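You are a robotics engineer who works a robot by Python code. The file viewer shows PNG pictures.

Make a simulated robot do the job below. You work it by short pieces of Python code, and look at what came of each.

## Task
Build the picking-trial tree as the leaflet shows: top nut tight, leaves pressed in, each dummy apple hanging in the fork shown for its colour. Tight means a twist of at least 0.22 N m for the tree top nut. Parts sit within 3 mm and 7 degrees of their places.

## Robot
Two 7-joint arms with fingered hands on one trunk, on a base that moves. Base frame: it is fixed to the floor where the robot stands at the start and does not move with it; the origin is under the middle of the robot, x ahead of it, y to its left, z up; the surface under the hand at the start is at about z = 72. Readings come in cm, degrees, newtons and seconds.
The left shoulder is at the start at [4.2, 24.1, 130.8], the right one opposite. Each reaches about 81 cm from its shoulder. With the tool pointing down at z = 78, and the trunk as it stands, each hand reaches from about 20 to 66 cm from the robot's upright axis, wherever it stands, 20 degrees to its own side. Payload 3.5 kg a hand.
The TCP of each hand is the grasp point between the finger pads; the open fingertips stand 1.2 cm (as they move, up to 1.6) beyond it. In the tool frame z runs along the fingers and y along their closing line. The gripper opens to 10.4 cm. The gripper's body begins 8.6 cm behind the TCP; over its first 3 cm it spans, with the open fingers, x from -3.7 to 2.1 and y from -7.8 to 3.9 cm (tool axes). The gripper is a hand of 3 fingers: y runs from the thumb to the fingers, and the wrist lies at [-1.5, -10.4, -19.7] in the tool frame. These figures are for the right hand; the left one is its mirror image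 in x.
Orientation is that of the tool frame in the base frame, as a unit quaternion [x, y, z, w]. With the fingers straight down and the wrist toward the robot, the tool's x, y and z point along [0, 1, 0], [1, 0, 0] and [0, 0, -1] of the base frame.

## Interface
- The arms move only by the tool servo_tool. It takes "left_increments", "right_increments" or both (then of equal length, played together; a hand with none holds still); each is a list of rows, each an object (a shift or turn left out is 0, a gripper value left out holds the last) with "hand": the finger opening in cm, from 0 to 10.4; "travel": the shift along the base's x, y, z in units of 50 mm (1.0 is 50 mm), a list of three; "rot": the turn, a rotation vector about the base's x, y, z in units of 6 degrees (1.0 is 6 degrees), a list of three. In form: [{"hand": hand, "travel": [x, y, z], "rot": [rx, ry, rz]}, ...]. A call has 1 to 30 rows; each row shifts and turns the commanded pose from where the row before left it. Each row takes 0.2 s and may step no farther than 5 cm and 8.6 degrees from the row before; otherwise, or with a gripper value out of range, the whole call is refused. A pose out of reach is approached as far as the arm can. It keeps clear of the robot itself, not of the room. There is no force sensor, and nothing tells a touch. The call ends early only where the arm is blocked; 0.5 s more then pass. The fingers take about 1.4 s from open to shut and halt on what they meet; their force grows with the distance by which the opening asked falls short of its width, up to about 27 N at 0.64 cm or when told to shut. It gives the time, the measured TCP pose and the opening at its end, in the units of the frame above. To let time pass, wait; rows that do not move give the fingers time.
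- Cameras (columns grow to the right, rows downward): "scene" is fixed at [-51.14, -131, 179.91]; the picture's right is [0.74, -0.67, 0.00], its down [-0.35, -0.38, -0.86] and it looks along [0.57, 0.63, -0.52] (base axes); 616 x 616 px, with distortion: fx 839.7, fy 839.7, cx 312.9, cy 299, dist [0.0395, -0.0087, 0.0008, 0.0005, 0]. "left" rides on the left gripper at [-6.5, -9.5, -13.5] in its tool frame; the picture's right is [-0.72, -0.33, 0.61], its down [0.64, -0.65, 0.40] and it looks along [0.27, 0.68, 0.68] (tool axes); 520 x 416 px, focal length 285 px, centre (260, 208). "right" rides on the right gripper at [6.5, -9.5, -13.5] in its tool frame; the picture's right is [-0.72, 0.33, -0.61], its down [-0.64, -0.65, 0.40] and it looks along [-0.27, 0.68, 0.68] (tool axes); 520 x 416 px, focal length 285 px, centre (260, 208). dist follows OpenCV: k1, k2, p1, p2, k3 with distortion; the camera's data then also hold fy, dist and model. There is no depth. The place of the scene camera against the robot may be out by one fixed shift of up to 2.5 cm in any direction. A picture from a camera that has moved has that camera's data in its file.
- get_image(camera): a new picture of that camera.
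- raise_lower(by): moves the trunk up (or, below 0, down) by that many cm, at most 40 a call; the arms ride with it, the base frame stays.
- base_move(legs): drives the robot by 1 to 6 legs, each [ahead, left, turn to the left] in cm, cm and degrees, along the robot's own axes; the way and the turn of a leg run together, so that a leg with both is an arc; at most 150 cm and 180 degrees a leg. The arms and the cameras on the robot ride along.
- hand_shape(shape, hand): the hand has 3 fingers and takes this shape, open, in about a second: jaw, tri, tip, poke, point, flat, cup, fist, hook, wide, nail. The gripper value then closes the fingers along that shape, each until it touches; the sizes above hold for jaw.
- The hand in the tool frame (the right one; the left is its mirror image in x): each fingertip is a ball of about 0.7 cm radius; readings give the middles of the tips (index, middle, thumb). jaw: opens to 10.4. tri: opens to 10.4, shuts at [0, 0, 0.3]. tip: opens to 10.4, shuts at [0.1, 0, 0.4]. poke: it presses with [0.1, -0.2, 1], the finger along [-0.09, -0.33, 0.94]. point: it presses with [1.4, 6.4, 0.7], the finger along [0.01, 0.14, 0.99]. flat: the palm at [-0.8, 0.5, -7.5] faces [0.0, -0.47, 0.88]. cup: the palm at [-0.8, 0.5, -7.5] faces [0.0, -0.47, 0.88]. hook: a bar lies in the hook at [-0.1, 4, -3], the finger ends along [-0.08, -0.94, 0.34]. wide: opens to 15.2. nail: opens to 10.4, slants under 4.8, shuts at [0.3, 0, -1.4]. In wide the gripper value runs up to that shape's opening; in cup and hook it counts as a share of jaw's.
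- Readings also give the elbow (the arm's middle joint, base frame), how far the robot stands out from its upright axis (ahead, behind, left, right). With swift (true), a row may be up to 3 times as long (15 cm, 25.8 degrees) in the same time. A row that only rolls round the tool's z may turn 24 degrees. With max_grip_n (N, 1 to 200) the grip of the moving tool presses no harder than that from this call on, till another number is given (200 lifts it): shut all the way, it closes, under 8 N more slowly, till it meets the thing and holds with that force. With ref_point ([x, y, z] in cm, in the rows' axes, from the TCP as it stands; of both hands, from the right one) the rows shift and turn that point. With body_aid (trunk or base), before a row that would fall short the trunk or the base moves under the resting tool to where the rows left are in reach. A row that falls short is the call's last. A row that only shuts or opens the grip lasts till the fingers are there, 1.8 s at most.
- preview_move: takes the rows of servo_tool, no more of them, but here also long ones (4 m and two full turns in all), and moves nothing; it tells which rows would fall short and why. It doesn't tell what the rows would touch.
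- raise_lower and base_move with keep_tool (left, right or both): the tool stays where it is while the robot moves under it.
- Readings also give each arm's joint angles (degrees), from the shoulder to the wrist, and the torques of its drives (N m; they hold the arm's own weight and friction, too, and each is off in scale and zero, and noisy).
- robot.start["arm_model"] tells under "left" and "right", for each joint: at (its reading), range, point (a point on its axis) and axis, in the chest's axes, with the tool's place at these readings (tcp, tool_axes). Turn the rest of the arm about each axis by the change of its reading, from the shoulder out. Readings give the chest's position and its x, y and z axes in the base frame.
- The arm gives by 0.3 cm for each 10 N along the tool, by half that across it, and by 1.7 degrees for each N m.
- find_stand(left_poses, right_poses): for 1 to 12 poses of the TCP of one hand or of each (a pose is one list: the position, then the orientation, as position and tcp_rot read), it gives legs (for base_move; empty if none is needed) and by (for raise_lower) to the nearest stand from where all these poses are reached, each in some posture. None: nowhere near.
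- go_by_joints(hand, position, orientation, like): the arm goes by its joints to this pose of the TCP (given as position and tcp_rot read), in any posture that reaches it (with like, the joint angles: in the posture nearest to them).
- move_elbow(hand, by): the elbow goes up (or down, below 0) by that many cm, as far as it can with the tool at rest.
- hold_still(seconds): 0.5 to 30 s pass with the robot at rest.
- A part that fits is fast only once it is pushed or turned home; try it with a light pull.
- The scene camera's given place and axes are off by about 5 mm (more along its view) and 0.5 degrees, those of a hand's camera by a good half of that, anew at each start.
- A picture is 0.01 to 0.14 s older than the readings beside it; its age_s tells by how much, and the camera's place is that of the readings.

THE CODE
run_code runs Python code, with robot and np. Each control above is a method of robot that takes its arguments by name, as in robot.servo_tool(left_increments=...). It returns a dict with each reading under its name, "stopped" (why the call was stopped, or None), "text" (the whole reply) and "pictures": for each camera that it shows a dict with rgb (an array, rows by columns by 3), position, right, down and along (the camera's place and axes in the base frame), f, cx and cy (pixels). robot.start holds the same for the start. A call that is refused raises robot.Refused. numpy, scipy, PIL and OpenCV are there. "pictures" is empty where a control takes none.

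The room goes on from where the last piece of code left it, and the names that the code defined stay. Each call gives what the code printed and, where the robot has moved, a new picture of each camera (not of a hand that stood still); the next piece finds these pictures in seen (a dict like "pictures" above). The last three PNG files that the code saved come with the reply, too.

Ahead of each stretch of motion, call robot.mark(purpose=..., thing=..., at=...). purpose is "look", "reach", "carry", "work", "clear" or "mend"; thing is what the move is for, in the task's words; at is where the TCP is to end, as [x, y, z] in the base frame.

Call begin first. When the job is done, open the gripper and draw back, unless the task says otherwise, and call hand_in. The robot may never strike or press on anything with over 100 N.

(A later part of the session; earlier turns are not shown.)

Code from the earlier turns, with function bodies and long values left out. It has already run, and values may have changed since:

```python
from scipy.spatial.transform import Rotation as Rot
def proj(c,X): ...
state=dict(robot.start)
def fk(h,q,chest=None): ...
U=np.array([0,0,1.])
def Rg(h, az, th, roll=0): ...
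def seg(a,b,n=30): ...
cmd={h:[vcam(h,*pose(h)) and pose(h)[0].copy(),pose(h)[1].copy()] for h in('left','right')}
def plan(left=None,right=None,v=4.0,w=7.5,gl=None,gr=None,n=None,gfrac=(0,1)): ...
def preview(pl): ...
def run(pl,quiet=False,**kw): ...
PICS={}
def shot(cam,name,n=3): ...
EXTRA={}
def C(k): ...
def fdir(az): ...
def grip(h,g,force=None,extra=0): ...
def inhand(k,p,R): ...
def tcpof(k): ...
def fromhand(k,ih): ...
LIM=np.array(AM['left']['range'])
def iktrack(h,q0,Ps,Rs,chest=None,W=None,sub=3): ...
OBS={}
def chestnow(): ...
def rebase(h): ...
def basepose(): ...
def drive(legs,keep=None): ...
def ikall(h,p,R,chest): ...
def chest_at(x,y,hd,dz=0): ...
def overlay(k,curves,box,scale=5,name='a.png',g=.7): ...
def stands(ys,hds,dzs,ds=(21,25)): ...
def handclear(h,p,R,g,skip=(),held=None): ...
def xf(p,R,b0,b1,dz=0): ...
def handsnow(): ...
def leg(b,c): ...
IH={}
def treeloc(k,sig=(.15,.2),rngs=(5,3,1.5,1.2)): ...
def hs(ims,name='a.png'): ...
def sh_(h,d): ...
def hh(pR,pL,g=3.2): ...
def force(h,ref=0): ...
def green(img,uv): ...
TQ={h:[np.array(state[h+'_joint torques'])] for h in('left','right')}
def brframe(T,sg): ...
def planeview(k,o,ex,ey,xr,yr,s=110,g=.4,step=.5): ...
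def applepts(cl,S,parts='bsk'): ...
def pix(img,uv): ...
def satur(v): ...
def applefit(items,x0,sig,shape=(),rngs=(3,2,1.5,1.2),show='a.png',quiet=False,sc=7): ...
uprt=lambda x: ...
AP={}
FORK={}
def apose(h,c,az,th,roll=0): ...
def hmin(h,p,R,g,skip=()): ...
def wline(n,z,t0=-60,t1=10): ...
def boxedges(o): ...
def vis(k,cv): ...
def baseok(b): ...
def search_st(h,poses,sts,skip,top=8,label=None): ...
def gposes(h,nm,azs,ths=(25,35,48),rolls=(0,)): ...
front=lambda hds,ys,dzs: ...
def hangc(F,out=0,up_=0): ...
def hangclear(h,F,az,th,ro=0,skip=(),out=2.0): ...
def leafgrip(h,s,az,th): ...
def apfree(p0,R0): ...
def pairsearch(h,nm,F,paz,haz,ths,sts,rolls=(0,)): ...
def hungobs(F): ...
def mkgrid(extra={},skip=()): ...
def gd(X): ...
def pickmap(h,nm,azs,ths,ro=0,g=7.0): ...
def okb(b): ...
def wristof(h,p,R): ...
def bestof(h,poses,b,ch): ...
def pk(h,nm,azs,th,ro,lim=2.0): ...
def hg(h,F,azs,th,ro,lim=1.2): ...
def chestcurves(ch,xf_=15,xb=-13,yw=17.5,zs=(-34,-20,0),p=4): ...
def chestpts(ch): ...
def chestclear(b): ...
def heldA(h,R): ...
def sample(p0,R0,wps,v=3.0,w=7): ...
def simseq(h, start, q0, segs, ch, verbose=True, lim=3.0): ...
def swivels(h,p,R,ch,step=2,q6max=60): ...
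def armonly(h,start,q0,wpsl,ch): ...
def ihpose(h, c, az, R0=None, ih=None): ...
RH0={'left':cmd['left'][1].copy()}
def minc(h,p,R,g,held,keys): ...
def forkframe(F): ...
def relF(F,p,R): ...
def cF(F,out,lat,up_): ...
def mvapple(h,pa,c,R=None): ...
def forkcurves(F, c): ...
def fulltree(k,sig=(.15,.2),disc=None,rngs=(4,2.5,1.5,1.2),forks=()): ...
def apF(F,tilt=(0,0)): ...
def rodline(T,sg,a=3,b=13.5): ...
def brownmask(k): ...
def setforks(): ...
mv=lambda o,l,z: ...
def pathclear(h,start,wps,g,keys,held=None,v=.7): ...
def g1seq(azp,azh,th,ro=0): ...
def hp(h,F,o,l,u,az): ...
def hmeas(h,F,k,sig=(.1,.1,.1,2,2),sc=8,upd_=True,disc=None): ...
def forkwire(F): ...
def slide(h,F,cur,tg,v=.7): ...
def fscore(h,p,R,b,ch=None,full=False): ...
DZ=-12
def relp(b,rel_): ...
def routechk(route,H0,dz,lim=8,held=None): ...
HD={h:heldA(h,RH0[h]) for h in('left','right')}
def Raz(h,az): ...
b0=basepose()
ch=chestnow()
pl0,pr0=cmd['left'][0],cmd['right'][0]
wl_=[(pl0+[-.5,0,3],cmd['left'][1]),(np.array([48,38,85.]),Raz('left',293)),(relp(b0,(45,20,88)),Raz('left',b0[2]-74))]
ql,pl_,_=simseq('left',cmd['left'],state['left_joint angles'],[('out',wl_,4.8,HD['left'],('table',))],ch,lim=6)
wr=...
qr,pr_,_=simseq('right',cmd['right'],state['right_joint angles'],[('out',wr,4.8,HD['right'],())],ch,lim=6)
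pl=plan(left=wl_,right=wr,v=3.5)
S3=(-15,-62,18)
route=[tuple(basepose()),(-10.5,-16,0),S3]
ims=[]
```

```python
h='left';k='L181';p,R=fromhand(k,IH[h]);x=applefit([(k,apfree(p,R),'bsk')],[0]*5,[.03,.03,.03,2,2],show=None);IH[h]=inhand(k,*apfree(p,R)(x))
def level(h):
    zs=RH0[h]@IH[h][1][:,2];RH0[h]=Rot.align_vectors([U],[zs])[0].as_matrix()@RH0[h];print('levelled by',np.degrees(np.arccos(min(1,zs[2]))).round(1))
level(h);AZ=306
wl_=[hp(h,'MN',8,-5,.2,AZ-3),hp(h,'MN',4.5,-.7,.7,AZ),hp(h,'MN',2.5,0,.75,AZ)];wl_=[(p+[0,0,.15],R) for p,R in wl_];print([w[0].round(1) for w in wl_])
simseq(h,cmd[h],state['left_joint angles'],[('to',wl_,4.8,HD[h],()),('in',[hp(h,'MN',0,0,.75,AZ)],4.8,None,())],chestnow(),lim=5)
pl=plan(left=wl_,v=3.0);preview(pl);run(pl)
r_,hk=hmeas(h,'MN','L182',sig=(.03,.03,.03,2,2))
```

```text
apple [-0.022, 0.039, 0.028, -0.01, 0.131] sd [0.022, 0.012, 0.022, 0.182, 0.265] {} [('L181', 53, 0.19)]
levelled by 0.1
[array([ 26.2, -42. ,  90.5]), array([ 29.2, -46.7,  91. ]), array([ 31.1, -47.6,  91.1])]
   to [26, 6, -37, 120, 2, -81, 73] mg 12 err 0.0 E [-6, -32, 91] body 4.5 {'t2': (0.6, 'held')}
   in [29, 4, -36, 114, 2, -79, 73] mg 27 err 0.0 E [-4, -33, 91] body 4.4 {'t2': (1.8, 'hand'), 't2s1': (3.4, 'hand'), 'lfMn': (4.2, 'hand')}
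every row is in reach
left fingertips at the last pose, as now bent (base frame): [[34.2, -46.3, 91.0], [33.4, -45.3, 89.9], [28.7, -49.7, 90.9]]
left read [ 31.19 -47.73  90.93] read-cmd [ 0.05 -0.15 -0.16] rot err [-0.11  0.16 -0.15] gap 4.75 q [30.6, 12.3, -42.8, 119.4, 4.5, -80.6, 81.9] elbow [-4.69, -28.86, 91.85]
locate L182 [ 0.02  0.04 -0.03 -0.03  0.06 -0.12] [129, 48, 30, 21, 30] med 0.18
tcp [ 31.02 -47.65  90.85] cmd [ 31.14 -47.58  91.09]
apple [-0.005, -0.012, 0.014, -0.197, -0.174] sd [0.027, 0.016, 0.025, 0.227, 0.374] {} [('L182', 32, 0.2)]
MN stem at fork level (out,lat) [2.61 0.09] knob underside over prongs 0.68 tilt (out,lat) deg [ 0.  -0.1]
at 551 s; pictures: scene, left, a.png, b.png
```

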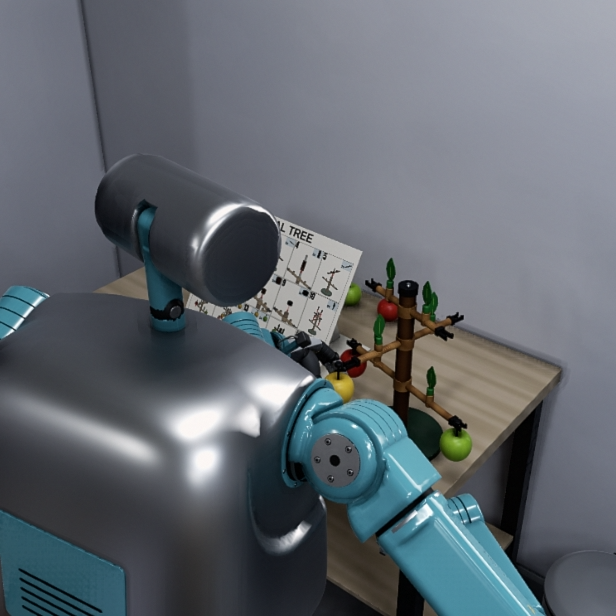

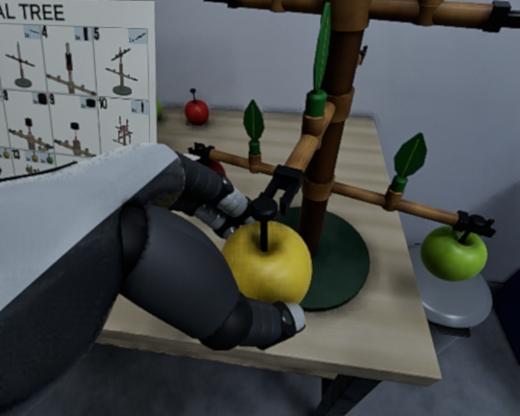

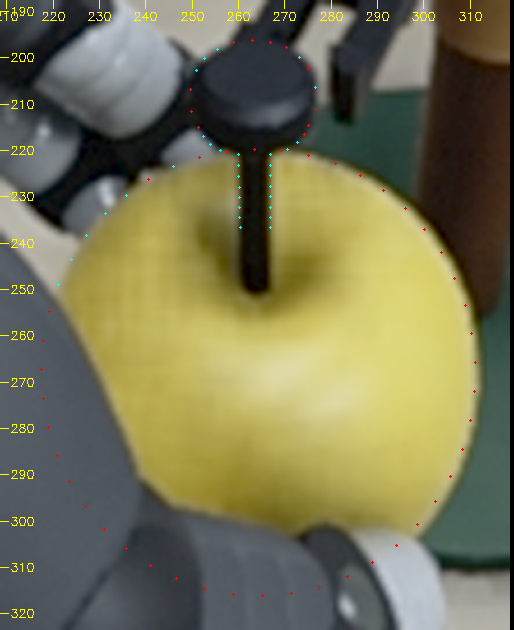

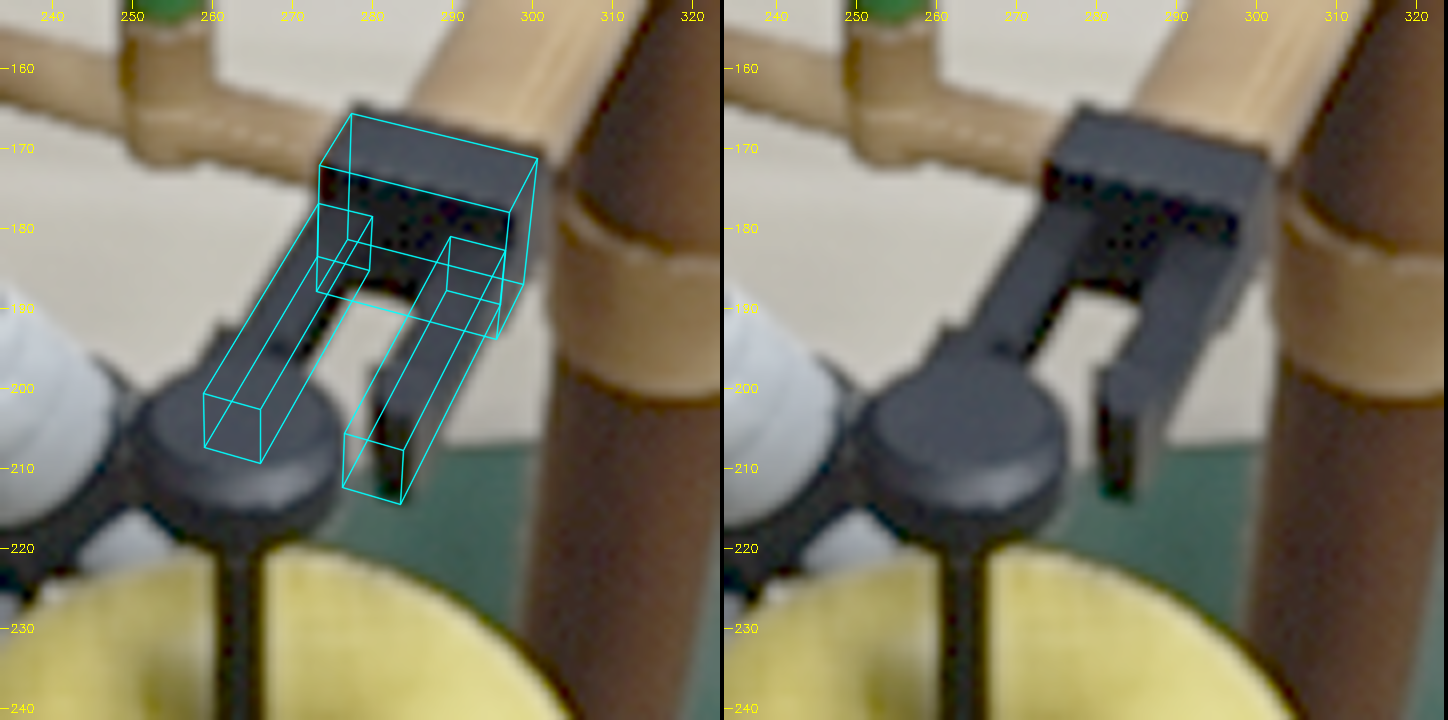

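```python
shot('scene','S182');EXTRA['S182']=EXTRA['S166'].copy()
x=applefit([('S182',apF('MN'),'bsk')],[r_[0],r_[1],hk,0,0],[.3,.03,.3,.5,.5],show='a.png')
u=proj(C('S182'),FORK['MN'][0]);bx=(u[0]-28,u[1]-14,u[0]+18,u[1]+36);hs([overlay('S182',forkwire('MN'),bx,13,None,.5),overlay('S182',[],bx,13,None,.5)],'b.png')
```

```text
apple [2.591, 0.089, 0.693, -0.343, 0.114] sd [0.036, 0.03, 0.05, 0.438, 0.443] {} [('S182', 34, 0.29)]
at 551 s; pictures: a.png, b.png
```

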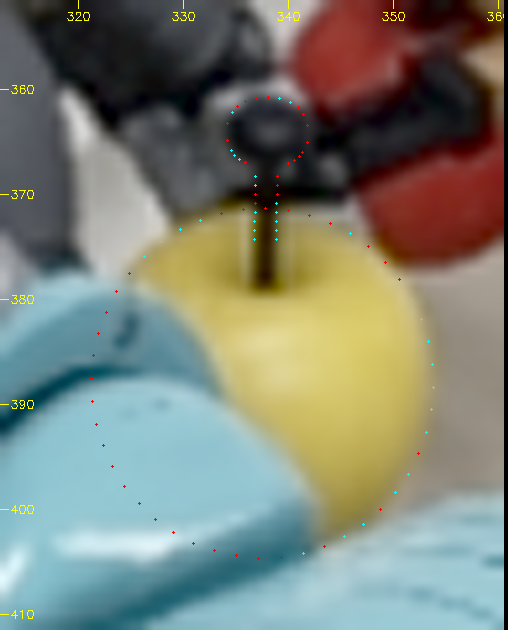

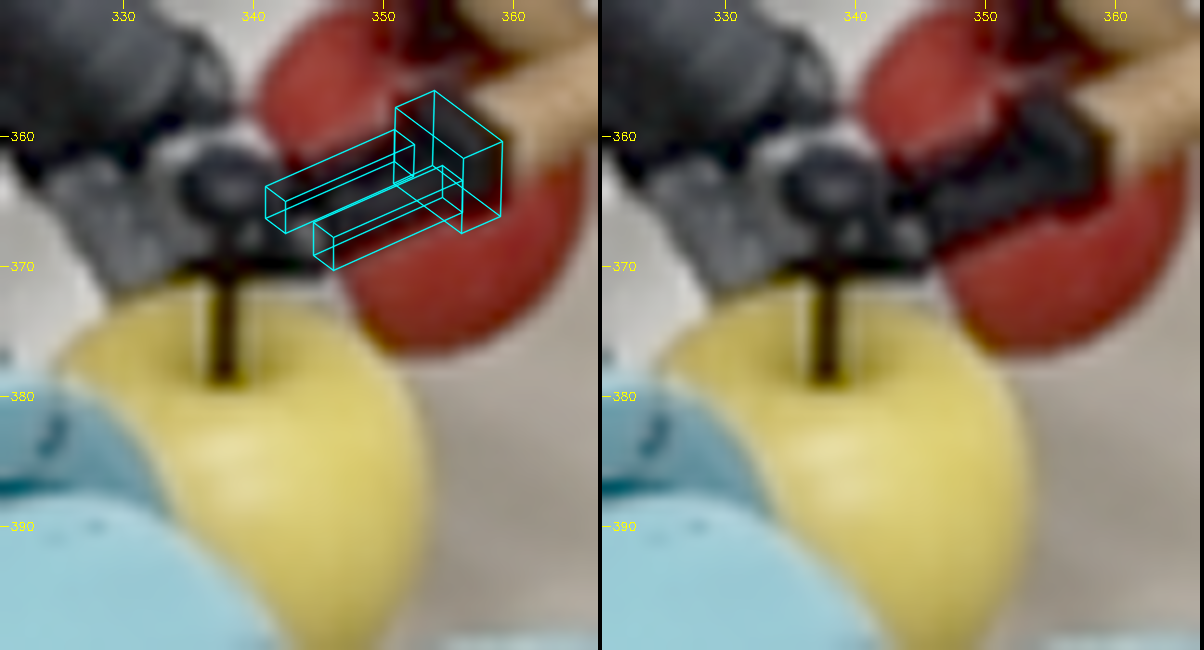

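```python
TQ['left']=[np.array(state['left_joint torques'])]
cur=[2.6,.06,.64,0,0]
run(plan(left=slide(h,'MN',cur,[(1.7,0,.72,0,0),(0.7,0,.72,0,0),(0.06,0,.58,0,0),(0.0,0,.14,0,0)]),v=.6,w=2))
force(h);r_,hk=hmeas(h,'MN','L183',sig=(.03,.03,.03,1,1))
shot('scene','S183');EXTRA['S183']=EXTRA['S166'].copy()
x=applefit([('S183',apF('MN'),'b')],[r_[0],r_[1],hk,0,0],[.3,.03,.3,.3,.3],show='a.png')
```

```text
left read [ 33.89 -47.86  90.57] read-cmd [ 0.16 -0.05 -0.02] rot err [-0.11  0.16 -0.15] gap 4.75 q [35.7, 12.3, -45.4, 113.0, 6.4, -77.5, 84.5] elbow [-2.99, -28.19, 93.16]
left force on thing [0.1 0.9 0.6]
locate L183 [-0.07  0.04  0.07 -0.04  0.15 -0.02] [98, 49, 31, 22, 27] med 0.2
tcp [ 33.69 -47.9   90.46] cmd [ 33.73 -47.81  90.59]
apple [-0.001, -0.0, -0.002, -0.399, 0.187] sd [0.027, 0.019, 0.026, 0.27, 0.519] {} [('L183', 15, 0.17)]
MN stem at fork level (out,lat) [-0.07  0.01] knob underside over prongs 0.28 tilt (out,lat) deg [-0.1 -0.6]
apple [0.004, 0.006, 0.203, -0.007, -0.002] sd [0.071, 0.03, 0.08, 0.299, 0.298] {} [('S183', 17, 0.28)]
at 554 s; pictures: scene, left, b.png, a.png
```

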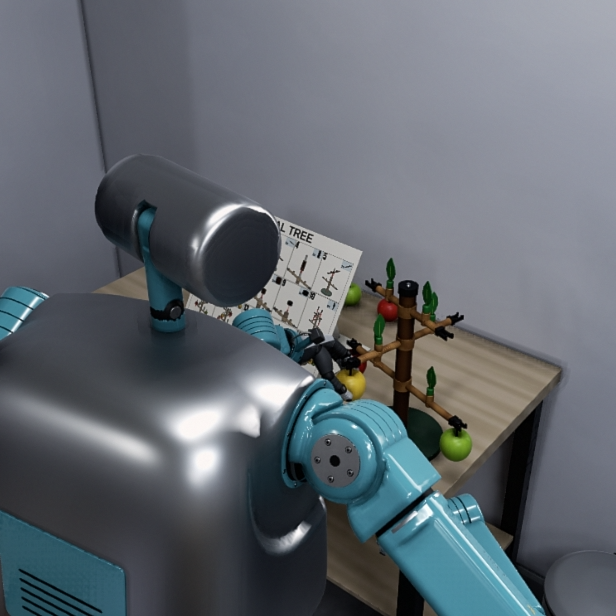

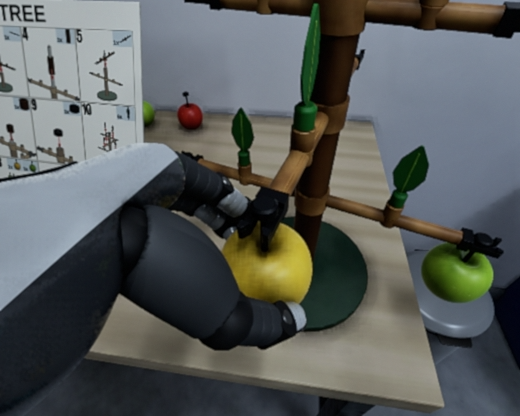

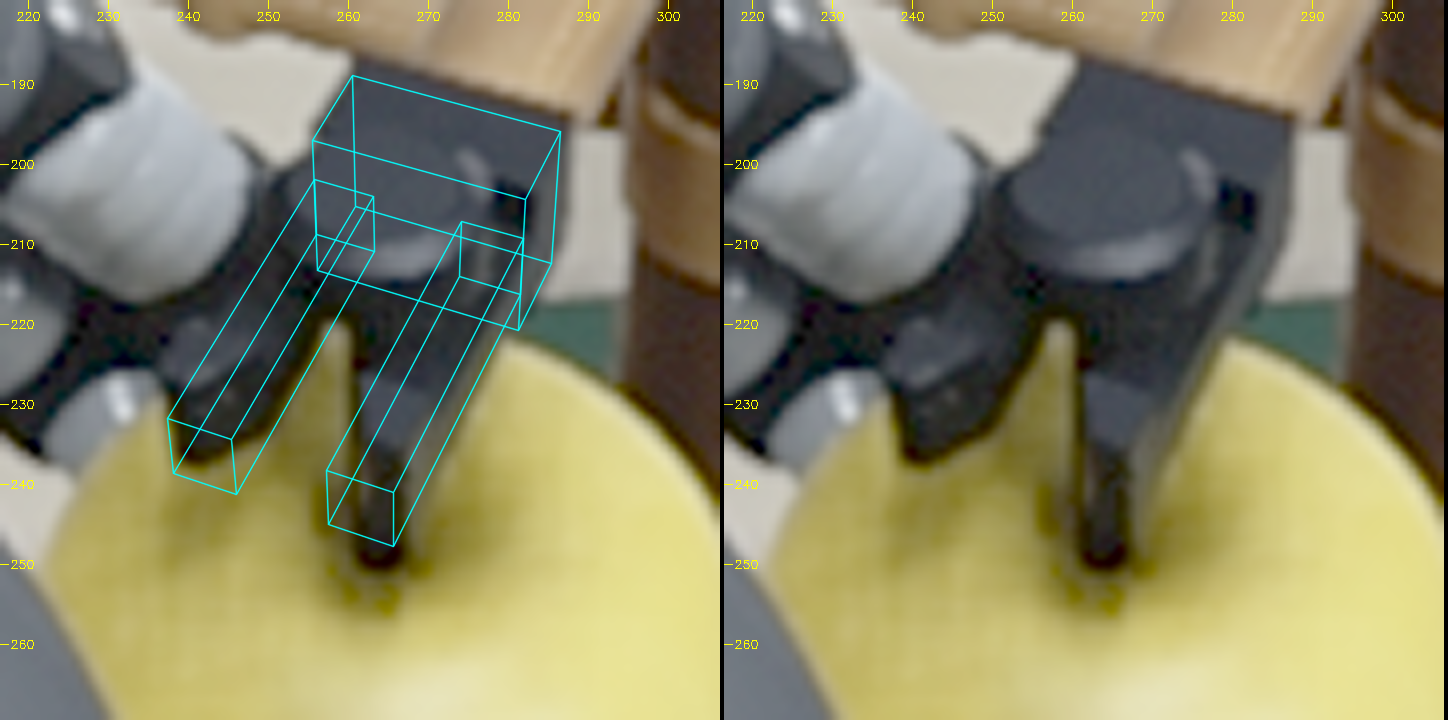

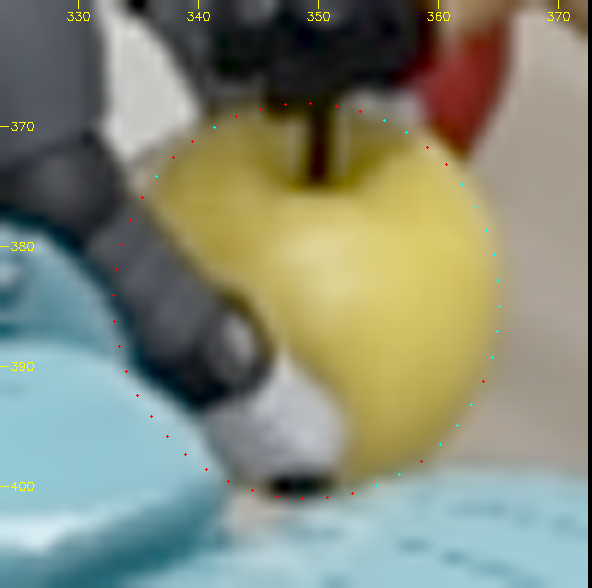

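```python
print(handclear(h,*cmd[h],7.3))
run(plan(left=[sh_(h,[0,0,-.14])],v=.4),quiet=True)
robot.mark(purpose='clear',thing='yellow dummy apple in the near middle fork',at=[27.,-40.,95.])
grip(h,7.3)
shot(h,'L184');k='L184';treeloc(k);shot('scene','S184');EXTRA['S184']=EXTRA['S166'].copy()
x=applefit([(k,apF('MN'),'bsk'),('S184',apF('MN'),'b')],[0.0,.0,0.05,0,0],[.2,.2,.05,1,1],show='a.png')
u=proj(C(k),FORK['MN'][0]);bx=(u[0]-45,u[1]-40,u[0]+45,u[1]+50);hs([overlay(k,forkwire('MN'),bx,8,None,.4),overlay(k,[],bx,8,None,.4)],'b.png')
```

```text
{'t2': 2.4}
left gap 7.47 tips [[-0.61, 4.31, 0.4], [1.23, 4.41, 0.4], [-0.07, -4.5, 0.33]] stopped None t 555.6
locate L184 [ 0.08 -0.01 -0.03 -0.01  0.13 -0.05] [98, 45, 30, 22, 27] med 0.19
apple [-0.102, 0.016, 0.066, 0.364, 0.394] sd [0.043, 0.02, 0.039, 0.509, 0.281] {} [('L184', 16, 0.16), ('S184', 25, 0.41)]
at 556 s; pictures: scene, left, a.png, b.png
```

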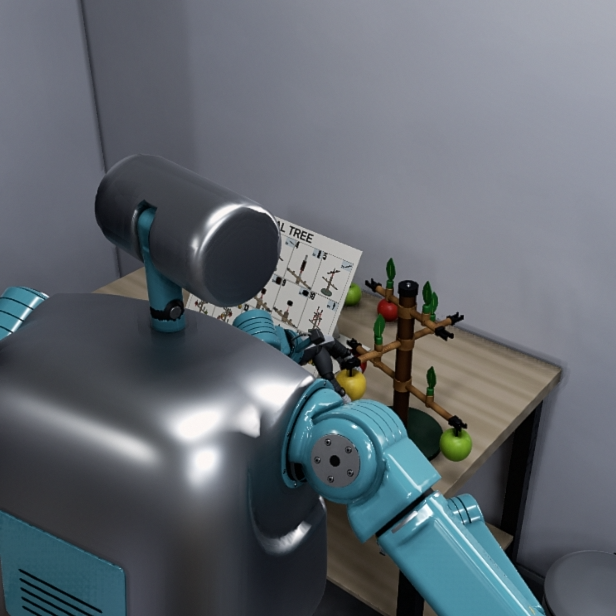

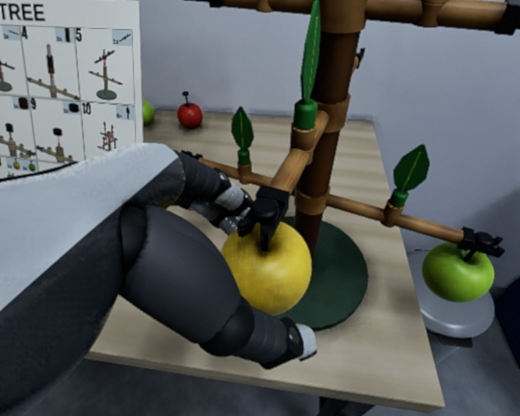

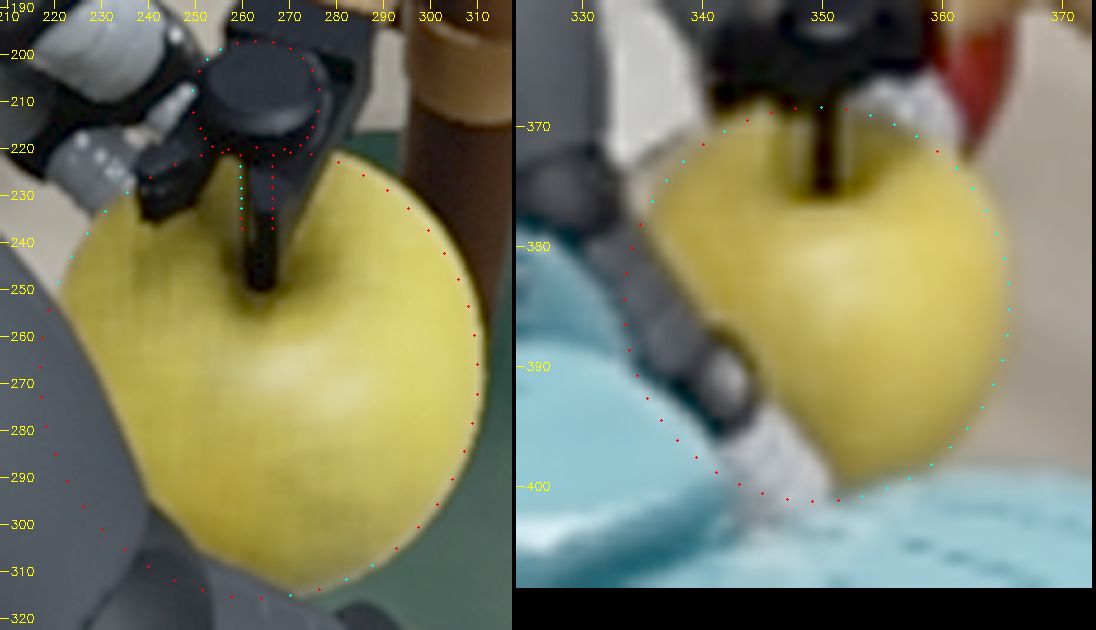

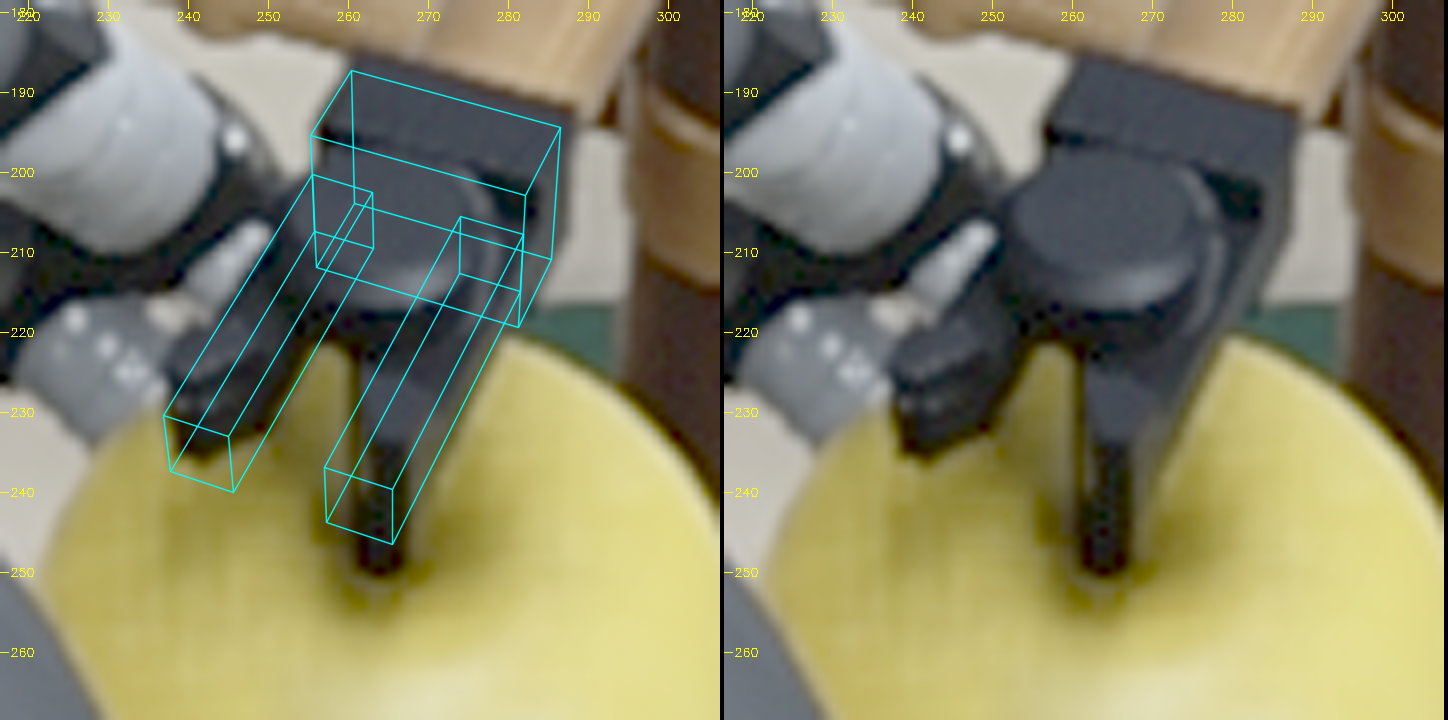

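```python
OBS.update(hungobs('MN'));GR=mkgrid();Q6MAX=75;Q1MAX=170
for nm in('red2','green2'):
    c=AP[nm];OBS[nm]=('cap',c,c,2.85);OBS[nm+'_s']=('cap',c+2*U,c+4.8*U,.65)
STS=[b for b in stands((-40,-34,-28,-22,-16,-10,-4,2),(-90,-80,-70,-60,-50,-40,-30),(-4,-8,-12,-16,-20),ds=(23,)) if okb(b)]
STS=[b for b in STS if chestclear(b)[0]>4];print(len(STS))
th,ro=15,-10
Pr=pk('left','red2',(210,218),th,ro,1.0);Pg=pk('left','green2',(210,218),th,ro,1.0);Hm=hg('left','MF',(190,200),th,ro,1.0)
R4=[]
for b in STS:
    ch=chest_at(*b);R4.append((np.round(b,1).tolist(),*[bestof('left',P,b,ch) for P in(Pr,Hm,Pg)]))
for idx,lab in(((1,2),'red2+MF'),((3,),'green2'),((1,2,3),'all')):
    print(lab)
    for r in sorted(R4,key=lambda r:-min(r[i][0] for i in idx))[:10]: print('  ',r[0],*[r[i] for i in idx])
print('dz=-12')
for r in sorted([r for r in R4 if r[0][3]==-12],key=lambda r:-min(r[i][0] for i in (1,2)))[:8]: print('  ',*r)
```

```text
259
red2+MF
   [4.1, -16.0, -60.0, -20.0] (23.7, (210, 2.2), [-37, 111, -34, 76, 68, 50, 57], [59, -6, 115], 5.0) (29.5, (190, 1.7), [117, 72, -113, 102, 98, -31, 12], [60, -9, 112], 6.0)
   [5.0, -22.0, -60.0, -20.0] (23.4, (210, 2.2), [-40, 110, -44, 73, 73, 61, 54], [60, -11, 114], 4.9) (28.8, (190, 1.7), [-26, 101, 27, 113, 102, -27, 9], [59, -9, 114], 6.8)
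   [4.1, -16.0, -70.0, -16.0] (23.1, (210, 2.2), [-35, 97, -44, 65, 67, 54, 58], [59, -8, 114], 4.6) (30.0, (190, 1.7), [87, 88, -90, 105, 95, -29, 9], [59, -9, 114], 6.5)
   [3.2, -10.0, -70.0, -20.0] (22.8, (210, 2.2), [-32, 108, -47, 74, 76, 54, 57], [59, -7, 114], 4.8) (28.7, (200, 1.3), [-35, 104, 34, 105, 79, -26, 42], [59, -9, 115], 6.6)
   [4.1, -16.0, -70.0, -20.0] (22.4, (210, 2.2), [-29, 106, -59, 72, 78, 63, 55], [60, -12, 114], 4.7) (29.0, (190, 1.7), [15, 98, -14, 109, 102, -28, 8], [59, -9, 114], 6.6)
   [3.2, -10.0, -70.0, -16.0] (22.4, (210, 2.2), [-40, 97, -28, 66, 60, 44, 62], [58, -3, 114], 4.5) (30.0, (190, 1.7), [96, 76, -98, 94, 97, -29, 8], [59, -9, 113], 6.4)
   [3.2, -10.0, -60.0, -20.0] (22.2, (210, 2.2), [-41, 110, -19, 75, 61, 39, 63], [58, 0, 114], 4.7) (29.1, (190, 1.7), [111, 60, -108, 90, 103, -31, 9], [59, -9, 112], 5.9)
   [2.4, -4.0, -70.0, -20.0] (21.8, (210, 2.2), [-39, 110, -33, 73, 75, 46, 60], [58, -3, 114], 4.6) (28.7, (190, 1.7), [113, 67, -111, 85, 106, -31, 6], [58, -9, 112], 5.8)
   [5.8, -28.0, -60.0, -20.0] (21.3, (210, 2.2), [-43, 106, -50, 68, -105, -70, -127], [60, -15, 113], 4.4) (23.0, (190, 1.7), [91, 96, -86, 121, 99, -35, 5], [58, -9, 111], 5.3)
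   [5.0, -22.0, -70.0, -16.0] (21.3, (218, 2.4), [-28, 97, -63, 69, 81, 61, 53], [59, -13, 114], 4.3) (29.7, (190, 1.7), [96, 99, -101, 114, 97, -28, 4], [58, -10, 114], 6.7)
green2
   [2.4, -4.0, -60.0, -20.0] (21.7, (210, 2.0), [-43, 113, -33, 75, 72, 52, 57], [58, 5, 115], 4.6)
   [3.2, -10.0, -60.0, -20.0] (21.0, (210, 2.0), [-41, 110, -43, 72, 73, 61, 55], [58, 1, 114], 4.4)
   [2.4, -4.0, -70.0, -16.0] (20.6, (210, 2.0), [-39, 97, -40, 64, 67, 54, 58], [57, 4, 114], 4.1)
   [1.5, 2.0, -70.0, -20.0] (20.4, (210, 2.0), [-34, 108, -46, 73, 76, 54, 58], [57, 4, 114], 4.3)
   [2.4, -4.0, -70.0, -20.0] (19.9, (210, 2.0), [-21, 104, -63, 72, 73, 59, 56], [58, 1, 114], 4.2)
   [1.5, 2.0, -60.0, -20.0] (19.8, (210, 2.0), [-45, 113, -19, 74, 66, 42, 62], [57, 10, 114], 4.3)
   [1.5, 2.0, -70.0, -16.0] (19.7, (210, 2.0), [-45, 97, -22, 65, 59, 44, 63], [57, 9, 114], 3.9)
   [3.2, -10.0, -70.0, -16.0] (18.9, (218, 2.0), [-47, 98, -48, 68, 85, 63, 53], [58, -2, 114], 3.8)
   [4.1, -16.0, -60.0, -20.0] (18.8, (210, 2.0), [-44, 107, -49, 67, -106, -70, -126], [59, -3, 112], 3.9)
   [3.2, -10.0, -60.0, -16.0] (18.2, (218, 2.0), [-45, 102, -29, 72, 71, 47, 54], [57, 5, 115], 3.7)
all
   [3.2, -10.0, -60.0, -20.0] (22.2, (210, 2.2), [-41, 110, -19, 75, 61, 39, 63], [58, 0, 114], 4.7) (29.1, (190, 1.7), [111, 60, -108, 90, 103, -31, 9], [59, -9, 112], 5.9) (21.0, (210, 2.0), [-41, 110, -43, 72, 73, 61, 55], [58, 1, 114], 4.4)
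   [2.4, -4.0, -70.0, -20.0] (21.8, (210, 2.2), [-39, 110, -33, 73, 75, 46, 60], [58, -3, 114], 4.6) (28.7, (190, 1.7), [113, 67, -111, 85, 106, -31, 6], [58, -9, 112], 5.8) (19.9, (210, 2.0), [-21, 104, -63, 72, 73, 59, 56], [58, 1, 114], 4.2)
   [3.2, -10.0, -70.0, -16.0] (22.4, (210, 2.2), [-40, 97, -28, 66, 60, 44, 62], [58, -3, 114], 4.5) (30.0, (190, 1.7), [96, 76, -98, 94, 97, -29, 8], [59, -9, 113], 6.4) (18.9, (218, 2.0), [-47, 98, -48, 68, 85, 63, 53], [58, -2, 114], 3.8)
   [2.4, -4.0, -60.0, -20.0] (18.9, (218, 2.4), [-46, 113, -7, 79, 73, 26, 58], [58, 4, 114], 4.0) (29.2, (200, 1.3), [112, 49, -112, 81, 90, -29, 32], [57, -9, 113], 6.1) (21.7, (210, 2.0), [-43, 113, -33, 75, 72, 52, 57], [58, 5, 115], 4.6)
   [4.1, -16.0, -60.0, -20.0] (23.7, (210, 2.2), [-37, 111, -34, 76, 68, 50, 57], [59, -6, 115], 5.0) (29.5, (190, 1.7), [117, 72, -113, 102, 98, -31, 12], [60, -9, 112], 6.0) (18.8, (210, 2.0), [-44, 107, -49, 67, -106, -70, -126], [59, -3, 112], 3.9)
   [1.5, 2.0, -70.0, -20.0] (18.8, (210, 2.2), [-45, 108, -14, 69, 61, 34, 70], [58, 3, 113], 3.9) (29.2, (200, 1.3), [114, 56, -114, 75, 95, -29, 27], [56, -9, 113], 6.1) (20.4, (210, 2.0), [-34, 108, -46, 73, 76, 54, 58], [57, 4, 114], 4.3)
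   [2.4, -4.0, -70.0, -16.0] (18.7, (218, 2.4), [-43, 96, -12, 72, 63, 27, 61], [57, 3, 114], 3.7) (30.0, (190, 1.7), [98, 64, -101, 79, 105, -30, 2], [58, -10, 113], 6.3) (20.6, (210, 2.0), [-39, 97, -40, 64, 67, 54, 58], [57, 4, 114], 4.1)
   [3.2, -10.0, -70.0, -20.0] (22.8, (210, 2.2), [-32, 108, -47, 74, 76, 54, 57], [59, -7, 114], 4.8) (28.7, (200, 1.3), [-35, 104, 34, 105, 79, -26, 42], [59, -9, 115], 6.6) (18.1, (210, 2.0), [-19, 101, -74, 67, -105, -69, -125], [58, -3, 113], 3.7)
   [4.1, -16.0, -60.0, -16.0] (19.7, (218, 2.4), [-42, 99, -17, 75, 60, 33, 59], [57, -1, 115], 4.0) (30.0, (190, 1.7), [99, 69, -101, 97, 96, -29, 10], [59, -9, 114], 6.5) (17.8, (218, 2.0), [-44, 99, -39, 67, 71, 56, 55], [57, 0, 115], 3.6)
   [1.5, 2.0, -80.0, -16.0] (18.3, (218, 2.4), [-45, 99, -27, 68, 82, 37, 59], [57, -1, 114], 3.7) (30.0, (190, 1.7), [99, 71, -103, 72, 113, -30, -5], [56, -10, 114], 6.4) (17.3, (210, 2.0), [19, 93, -102, 61, 72, 56, 60], [56, 3, 113], 3.5)
dz=-12
   [4.1, -16.0, -70.0, -12.0] (20.1, (210, 2.2), [44, 85, -119, 55, 59, 51, 62], [58, -6, 114], 4.0) (30.0, (190, 1.7), [36, 80, -41, 100, 89, -30, 6], [59, -9, 113], 6.3) (12.9, (218, 2.0), [-12, 84, -81, 52, 75, 64, 57], [56, -3, 113], 2.6)
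   [5.0, -22.0, -70.0, -12.0] (19.7, (218, 2.4), [33, 88, -119, 60, 75, 55, 55], [58, -11, 115], 3.9) (30.0, (190, 1.7), [-34, 80, 26, 109, 91, -30, 3], [58, -10, 114], 6.6) (3.1, (218, 2.0), [-22, 76, -80, 38, -102, -73, -118], [55, -6, 110], 0.6)
   [3.2, -10.0, -80.0, -12.0] (19.3, (218, 2.4), [36, 88, -122, 61, 83, 51, 56], [58, -8, 115], 3.9) (30.0, (190, 1.7), [-4, 81, 0, 95, 93, -30, 3], [58, -10, 114], 6.4) (11.6, (218, 2.0), [-52, 78, -41, 51, 76, 63, 59], [56, -2, 113], 2.3)
   [3.2, -10.0, -70.0, -12.0] (19.1, (218, 2.4), [56, 86, -118, 64, 62, 34, 60], [57, -1, 115], 3.8) (30.0, (190, 1.7), [68, 71, -72, 88, 93, -31, 5], [58, -9, 113], 6.3) (17.0, (218, 2.0), [37, 87, -122, 59, 74, 55, 56], [57, 1, 115], 3.4)
   [2.4, -4.0, -80.0, -12.0] (18.6, (218, 2.4), [53, 87, -127, 61, 76, 40, 58], [57, -3, 115], 3.7) (30.0, (190, 1.7), [57, 77, -61, 82, 98, -30, 0], [57, -10, 114], 6.4) (15.9, (218, 2.0), [-47, 85, -42, 58, 79, 56, 57], [56, 1, 114], 3.2)
   [4.1, -16.0, -80.0, -12.0] (18.0, (218, 2.4), [-28, 86, -66, 59, 84, 59, 56], [58, -12, 114], 3.6) (30.0, (190, 1.7), [97, 101, -111, 105, 101, -21, -1], [58, -11, 118], 7.6) (2.7, (218, 2.0), [-47, 70, -49, 38, -106, -70, -116], [55, -5, 110], 0.5)
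   [5.0, -22.0, -60.0, -12.0] (17.0, (218, 2.4), [55, 86, -118, 63, 52, 39, 62], [57, -4, 114], 3.4) (30.0, (190, 1.7), [62, 76, -69, 103, 90, -30, 6], [58, -9, 114], 6.4) (10.7, (218, 2.0), [41, 82, -132, 49, -110, -64, -121], [56, -3, 112], 2.1)
   [4.1, -16.0, -60.0, -12.0] (16.8, (210, 2.2), [64, 79, -122, 56, 39, 40, 71], [57, -1, 113], 3.4) (30.0, (190, 1.7), [76, 65, -81, 91, 92, -30, 6], [58, -9, 113], 6.3) (14.6, (218, 2.0), [51, 86, -124, 58, 58, 50, 60], [55, 3, 114], 2.9)
at 556 s; pictures: none, as the robot has not moved
```

```python
S4=(3.2,-10,-70);DZ4=-16;c4=chest_at(*S4,DZ4);b0=basepose();ch=chestnow();TH,RO=15,-10;h='left'
print(okb(S4),chestclear((*S4,DZ4)))
p0,R0=cmd[h];RL=lambda az:Rg('left',az,TH,RO)
def r2seq(azp=212,azh=196):
    pp,Rp=apose(h,AP['red2'],azp,TH,RO);Hd=heldA(h,Rp);sk=('red2','red2_s');A=lambda o,l,u,az:apose(h,cF('MF',o,l,u),az,TH,RO)
    return [('over',[(np.array([71,-22,99.]),RL(azp+3)),(pp+[-1.5,-1.5,13],Rp)],7.2,None,()),('down',[(pp+[-.3,-.3,6],Rp),(pp,Rp)],7.2,None,sk),
      ('carry',[(pp+[-.3,-.5,4],Rp),(np.array([73,-30,86.]),RL(azp-3)),(np.array([68,-45,90.]),RL(azh+3)),A(4.5,0,.7,azh),A(2.4,0,.75,azh)],4.8,Hd,sk+('t2',)),('in',[A(0,0,.75,azh)],4.8,None,sk)]
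for rel_,az in(((30,52,110),-68),((26,56,110),-72),((34,52,110),-70)):
    wl_=[(p0-fdir(306)*4+U*1.2,R0),(p0-fdir(306)*9+U*4,R0),(relp(b0,(46,22,100)),Rg(h,b0[2]-70,27,-5)),(relp(b0,rel_),RL(b0[2]+az))]
    ql,pl_,_=simseq(h,cmd[h],state['left_joint angles'],[('out',wl_,7.3,None,())],ch)
    c3=chest_at(*b0,DZ4);st3=(pl_[0]-4*U,pl_[1]);ql=iktrack(h,ql,[st3[0]]*4,[st3[1]]*4,c3)[-1][0]
    st=xf(*st3,b0,S4);print(st[0].round(1),ql.round(0),fk(h,ql,c4)[2][3].round(0))
    simseq(h,st,ql,r2seq(),c4,lim=5)
```

```text
True (8.1, 'table')
   out [-7, 49, 78, 129, 76, -107, 22] mg 0 err 0.6 E [-28, -15, 102] body 9.7 {'MN_a': (1.3, 'hand')}
[ 62.3 -20.4 106. ] [  -7.   48.   82.  129.   77. -108.   21.] [50.  3. 97.]
   over [-6, 41, 65, 90, 72, -83, -25] mg 11 err 0.0 E [48, 2, 94] body 22.1 {'leaflet': (-4.3, 'fore'), 'strut': (0.5, 'upper'), 'wall': (4.0, 'hand')}
   down [-1, 36, 59, 68, 72, -72, -47] mg 34 err 0.0 E [46, 0, 92] body 20.2 {'wall': (2.3, 'hand'), 'leaflet': (-4.9, 'fore'), 'strut': (-0.9, 'fore'), 'green2': (3.7, 'hand'), 'table': (2.5, 'hand'), 'green2_s': (3.8, 'hand')}
   carry [34, 38, 9, 94, 54, -77, 1] mg 38 err 0.0 E [51, -15, 94] body 20.5 {'table': (4.3, 'held'), 'wall': (2.5, 'hand'), 'leaflet': (-4.8, 'fore'), 'strut': (-0.7, 'upper'), 't3': (4.3, 'hand')}
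   in [32, 37, 9, 100, 52, -78, 4] mg 37 err 0.0 E [50, -14, 94] body 20.2 {'leaflet': (-1.6, 'upper'), 'strut': (-0.4, 'upper'), 't2': (1.7, 'hand'), 't2s0': (4.8, 'hand'), 't3': (2.2, 'hand'), 't3s0': (4.0, 'hand'), 'lfMf': (4.9, 'hand'), 'lfTp': (3.4, 'hand')}
   out [-11, 49, 88, 119, 81, -109, 9] mg 0 err 0.5 E [-29, -16, 102] body 9.7 {'MN_a': (1.3, 'hand')}
[ 64.7 -15.3 106. ] [ -10.   48.   91.  119.   82. -110.    8.] [49.  4. 98.]
   over [-7, 42, 64, 90, 73, -82, -24] mg 9 err 0.0 E [48, 3, 94] body 22.3 {'leaflet': (-4.4, 'fore'), 'strut': (0.7, 'upper'), 'wall': (4.0, 'hand')}
   down [-2, 37, 58, 68, 74, -71, -47] mg 36 err 0.0 E [46, 0, 92] body 20.4 {'wall': (2.3, 'hand'), 'leaflet': (-4.9, 'fore'), 'strut': (-0.8, 'fore'), 'green2': (3.7, 'hand'), 'table': (2.5, 'hand'), 'green2_s': (3.8, 'hand')}
   carry [34, 40, 8, 94, 55, -76, 1] mg 39 err 0.0 E [51, -14, 95] body 20.7 {'table': (4.3, 'held'), 'wall': (2.5, 'hand'), 'leaflet': (-4.8, 'fore'), 'strut': (-0.5, 'upper'), 't3': (4.3, 'hand')}
   in [31, 39, 8, 100, 53, -77, 6] mg 38 err 0.0 E [51, -14, 94] body 20.7 {'leaflet': (-1.8, 'upper'), 'strut': (-0.2, 'upper'), 't2': (1.7, 'hand'), 't2s0': (4.8, 'hand'), 't3': (2.2, 'hand'), 't3s0': (4.0, 'hand'), 'lfMf': (4.9, 'hand'), 'lfTp': (3.4, 'hand')}
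   out [-5, 53, 69, 125, 73, -101, 23] mg 0 err 0.0 E [-27, -14, 103] body 9.7 {'MN_a': (1.3, 'hand')}
[ 63.7 -24.2 106. ] [  -5.   52.   73.  125.   74. -102.   22.] [52.  2. 99.]
   over [-6, 41, 65, 90, 72, -83, -25] mg 15 err 0.0 E [48, 2, 94] body 22.1 {'leaflet': (-4.3, 'fore'), 'strut': (0.4, 'upper'), 'wall': (4.0, 'hand')}
   down [-1, 36, 59, 68, 72, -72, -47] mg 34 err 0.0 E [46, 0, 92] body 20.2 {'wall': (2.3, 'hand'), 'leaflet': (-4.9, 'fore'), 'strut': (-1.0, 'fore'), 'green2': (3.7, 'hand'), 'table': (2.5, 'hand'), 'green2_s': (3.8, 'hand')}
   carry [34, 38, 9, 94, 53, -77, 0] mg 38 err 0.0 E [51, -15, 94] body 20.4 {'table': (4.3, 'held'), 'wall': (2.5, 'hand'), 'leaflet': (-4.8, 'fore'), 'strut': (-0.8, 'upper'), 't3': (4.3, 'hand')}
   in [32, 37, 9, 100, 52, -78, 4] mg 37 err 0.0 E [50, -14, 93] body 20.1 {'leaflet': (-1.5, 'upper'), 'strut': (-0.5, 'upper'), 't2': (1.7, 'hand'), 't2s0': (4.8, 'hand'), 't3': (2.2, 'hand'), 't3s0': (4.0, 'hand'), 'lfMf': (4.9, 'hand'), 'lfTp': (3.4, 'hand')}
at 556 s; pictures: none, as the robot has not moved
```

```python
def armonly(h,start,q0,wpsl,ch):
    p,R=start;q=np.array(q0,float);out=[]
    for wps in wpsl:
        Ps,Rs=sample(p,R,wps,v=4,w=10);o=iktrack(h,q,Ps,Rs,ch,sub=2);mg=99;cl=99;err=0
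        for q,e in o:
            pts=fk(h,q,ch)[2];A=np.vstack([seg(pts[1],pts[3],7),seg(pts[3],pts[5],8)]);r=np.r_[[5.5]*6,6.2,6.2,[4.6]*7]
            cl=min(cl,(gd(A)-r)[:-1].min());mg=min(mg,np.minimum(q-LIM[:,0],LIM[:,1]-q).min());err=max(err,e)
        p,R=Ps[-1],Rs[-1];out.append((round(float(mg)),round(float(cl),1),round(float(err),1),q.round().astype(int).tolist(),round(float(pts[3][2]))))
    return out
for P_,az in(((66,-22,105),220),):
    st=(np.array(P_,float),RL(az));o=ikall(h,*st,c4);q,mg,E,S,W=o;W_=[s[1] for s in r2seq()]
    for i in range(len(q)):
        if mg[i]>3 and E[i,2]>108 and E[i,1]>-20:
            print(q[i].round(0),E[i].round(0));print('     ',armonly(h,st,q[i],W_,c4))
```

```text
[122. 127. -84. 120.  91. -68.  19.] [ 48.  13. 109.]
      [(21, 1.7, 0.0, [133, 124, -118, 90, 104, -50, -23], 105), (5, -4.3, 0.0, [153, 127, -142, 68, 111, -45, -48], 100), (0, -3.4, 4.4, [136, 69, -147, 95, 104, -15, 17], 120), (0, 7.9, 0.6, [135, 70, -147, 100, 85, -16, 36], 119)]
[115. 128. -81. 120.  94. -64.  19.] [ 47.  14. 111.]
      [(21, 2.7, 0.0, [127, 123, -117, 90, 108, -47, -25], 107), (3, -4.5, 0.0, [150, 125, -144, 68, 116, -43, -49], 101), (0, -2.7, 1.6, [134, 69, -147, 94, 103, -15, 17], 119), (0, 7.9, 0.6, [135, 70, -147, 100, 85, -16, 36], 119)]
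[109. 128. -78. 120.  96. -59.  18.] [ 47.  14. 113.]
      [(21, 3.5, 0.0, [122, 122, -116, 90, 112, -43, -26], 108), (1, -4.3, 0.0, [148, 123, -146, 68, 121, -40, -51], 102), (8, -1.9, 0.0, [128, 72, -139, 94, 98, -19, 19], 118), (4, 7.6, 0.0, [132, 72, -143, 100, 84, -18, 35], 118)]
[102. 129. -76. 120.  99. -55.  18.] [ 46.  15. 115.]
      [(20, 4.2, 0.0, [118, 120, -115, 90, 116, -41, -28], 110), (0, -3.7, 0.4, [145, 121, -147, 68, 126, -38, -53], 103), (9, -1.1, 0.0, [122, 74, -130, 94, 95, -21, 20], 117), (15, 7.1, 0.0, [124, 74, -132, 100, 82, -22, 34], 117)]
[ 96. 130. -74. 120. 101. -51.  17.] [ 46.  15. 117.]
      [(20, 4.8, 0.0, [113, 119, -114, 90, 120, -39, -30], 111), (0, -3.0, 1.4, [143, 120, -147, 68, 131, -37, -55], 104), (8, -0.5, 0.0, [117, 75, -124, 94, 93, -23, 21], 116), (22, 6.8, 0.0, [118, 76, -125, 100, 81, -24, 33], 116)]
[ 90. 132. -72. 120. 105. -46.  15.] [ 46.  15. 119.]
      [(19, 5.4, 0.0, [109, 119, -112, 90, 123, -37, -32], 112), (0, -2.3, 2.3, [141, 118, -147, 68, 135, -35, -57], 104), (8, 0.0, 0.0, [112, 75, -117, 94, 91, -25, 21], 115), (28, 6.6, 0.0, [113, 76, -119, 100, 81, -25, 32], 115)]
[ 84. 133. -71. 120. 108. -42.  14.] [ 45.  15. 121.]
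      [(19, 5.8, 0.0, [106, 118, -111, 90, 127, -35, -34], 112), (0, -1.7, 3.1, [140, 117, -147, 68, 139, -34, -60], 105), (8, 0.4, 0.0, [108, 76, -112, 94, 90, -26, 21], 115), (34, 6.5, 0.0, [108, 77, -113, 100, 80, -27, 32], 115)]
[ 78. 134. -69. 120. 112. -38.  11.] [ 45.  15. 123.]
      [(18, 6.3, 0.0, [103, 117, -110, 90, 130, -34, -36], 113), (0, -1.1, 3.7, [138, 115, -147, 69, 143, -33, -62], 106), (8, 0.8, 0.0, [103, 76, -107, 94, 89, -27, 21], 114), (40, 6.3, 0.0, [104, 77, -107, 100, 80, -28, 31], 114)]
[ 73. 136. -68. 120. 117. -34.   8.] [ 44.  14. 125.]
      [(17, 6.6, 0.0, [99, 117, -109, 90, 133, -33, -38], 114), (0, -0.5, 4.3, [136, 114, -147, 69, 148, -32, -64], 106), (8, 1.1, 0.0, [99, 77, -101, 94, 88, -29, 21], 114), (44, 6.2, 0.0, [99, 77, -102, 100, 79, -29, 31], 114)]
[ 67. 138. -67. 120. 123. -30.   4.] [ 44.  13. 127.]
      [(16, 6.9, 0.0, [96, 116, -108, 90, 137, -31, -40], 115), (0, 0.1, 4.9, [134, 113, -147, 69, 153, -31, -67], 107), (9, 1.5, 0.0, [94, 77, -96, 94, 87, -30, 21], 113), (44, 6.0, 0.0, [95, 78, -96, 100, 79, -30, 30], 113)]
[ 62. 139. -67. 120. 130. -26.  -2.] [ 44.  13. 128.]
      [(15, 7.3, 0.0, [92, 116, -106, 90, 141, -30, -43], 115), (0, 0.8, 5.4, [131, 111, -147, 69, 159, -30, -71], 108), (8, 1.9, 0.0, [89, 77, -89, 94, 86, -31, 21], 113), (44, 5.8, 0.0, [89, 78, -90, 100, 78, -31, 30], 113)]
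[ 57. 141. -66. 120. 139. -23.  -9.] [ 43.  12. 130.]
      [(14, 7.7, 0.0, [87, 115, -104, 90, 147, -29, -47], 116), (0, 1.3, 5.7, [129, 110, -147, 69, 164, -30, -74], 108), (4, 2.3, 0.0, [84, 77, -83, 94, 85, -32, 20], 112), (44, 5.7, 0.0, [84, 78, -84, 100, 78, -32, 30], 112)]
[ 52. 143. -66. 120. 151. -20. -19.] [ 43.  10. 132.]
      [(10, 7.6, 0.0, [81, 115, -101, 90, 154, -27, -52], 117), (0, 1.3, 5.7, [129, 110, -147, 69, 164, -30, -74], 108), (4, 2.3, 0.0, [84, 77, -83, 94, 85, -32, 20], 112), (44, 5.7, 0.0, [84, 78, -84, 100, 78, -32, 30], 112)]
[ 167.   16.  101.  120.  -94.  -64. -110.] [ 43. -17. 140.]
      [(6, 7.5, 0.0, [151, 52, 119, 90, -93, -60, -122], 126), (0, 4.6, 4.6, [134, 79, 147, 69, -109, -46, -122], 115), (0, 5.9, 2.3, [134, 13, 147, 94, -73, -50, -112], 129), (0, 8.2, 0.6, [135, 9, 147, 100, -69, -51, -115], 129)]
[ 162.   15.  100.  120.  -91.  -68. -111.] [ 43. -19. 139.]
      [(10, 7.5, 0.0, [146, 51, 119, 90, -89, -64, -122], 126), (0, 4.9, 5.6, [125, 75, 147, 69, -101, -51, -124], 115), (0, 5.9, 1.6, [134, 13, 147, 94, -73, -50, -112], 129), (0, 8.2, 0.6, [135, 9, 147, 100, -69, -51, -115], 129)]
at 556 s; pictures: none, as the robot has not moved
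```

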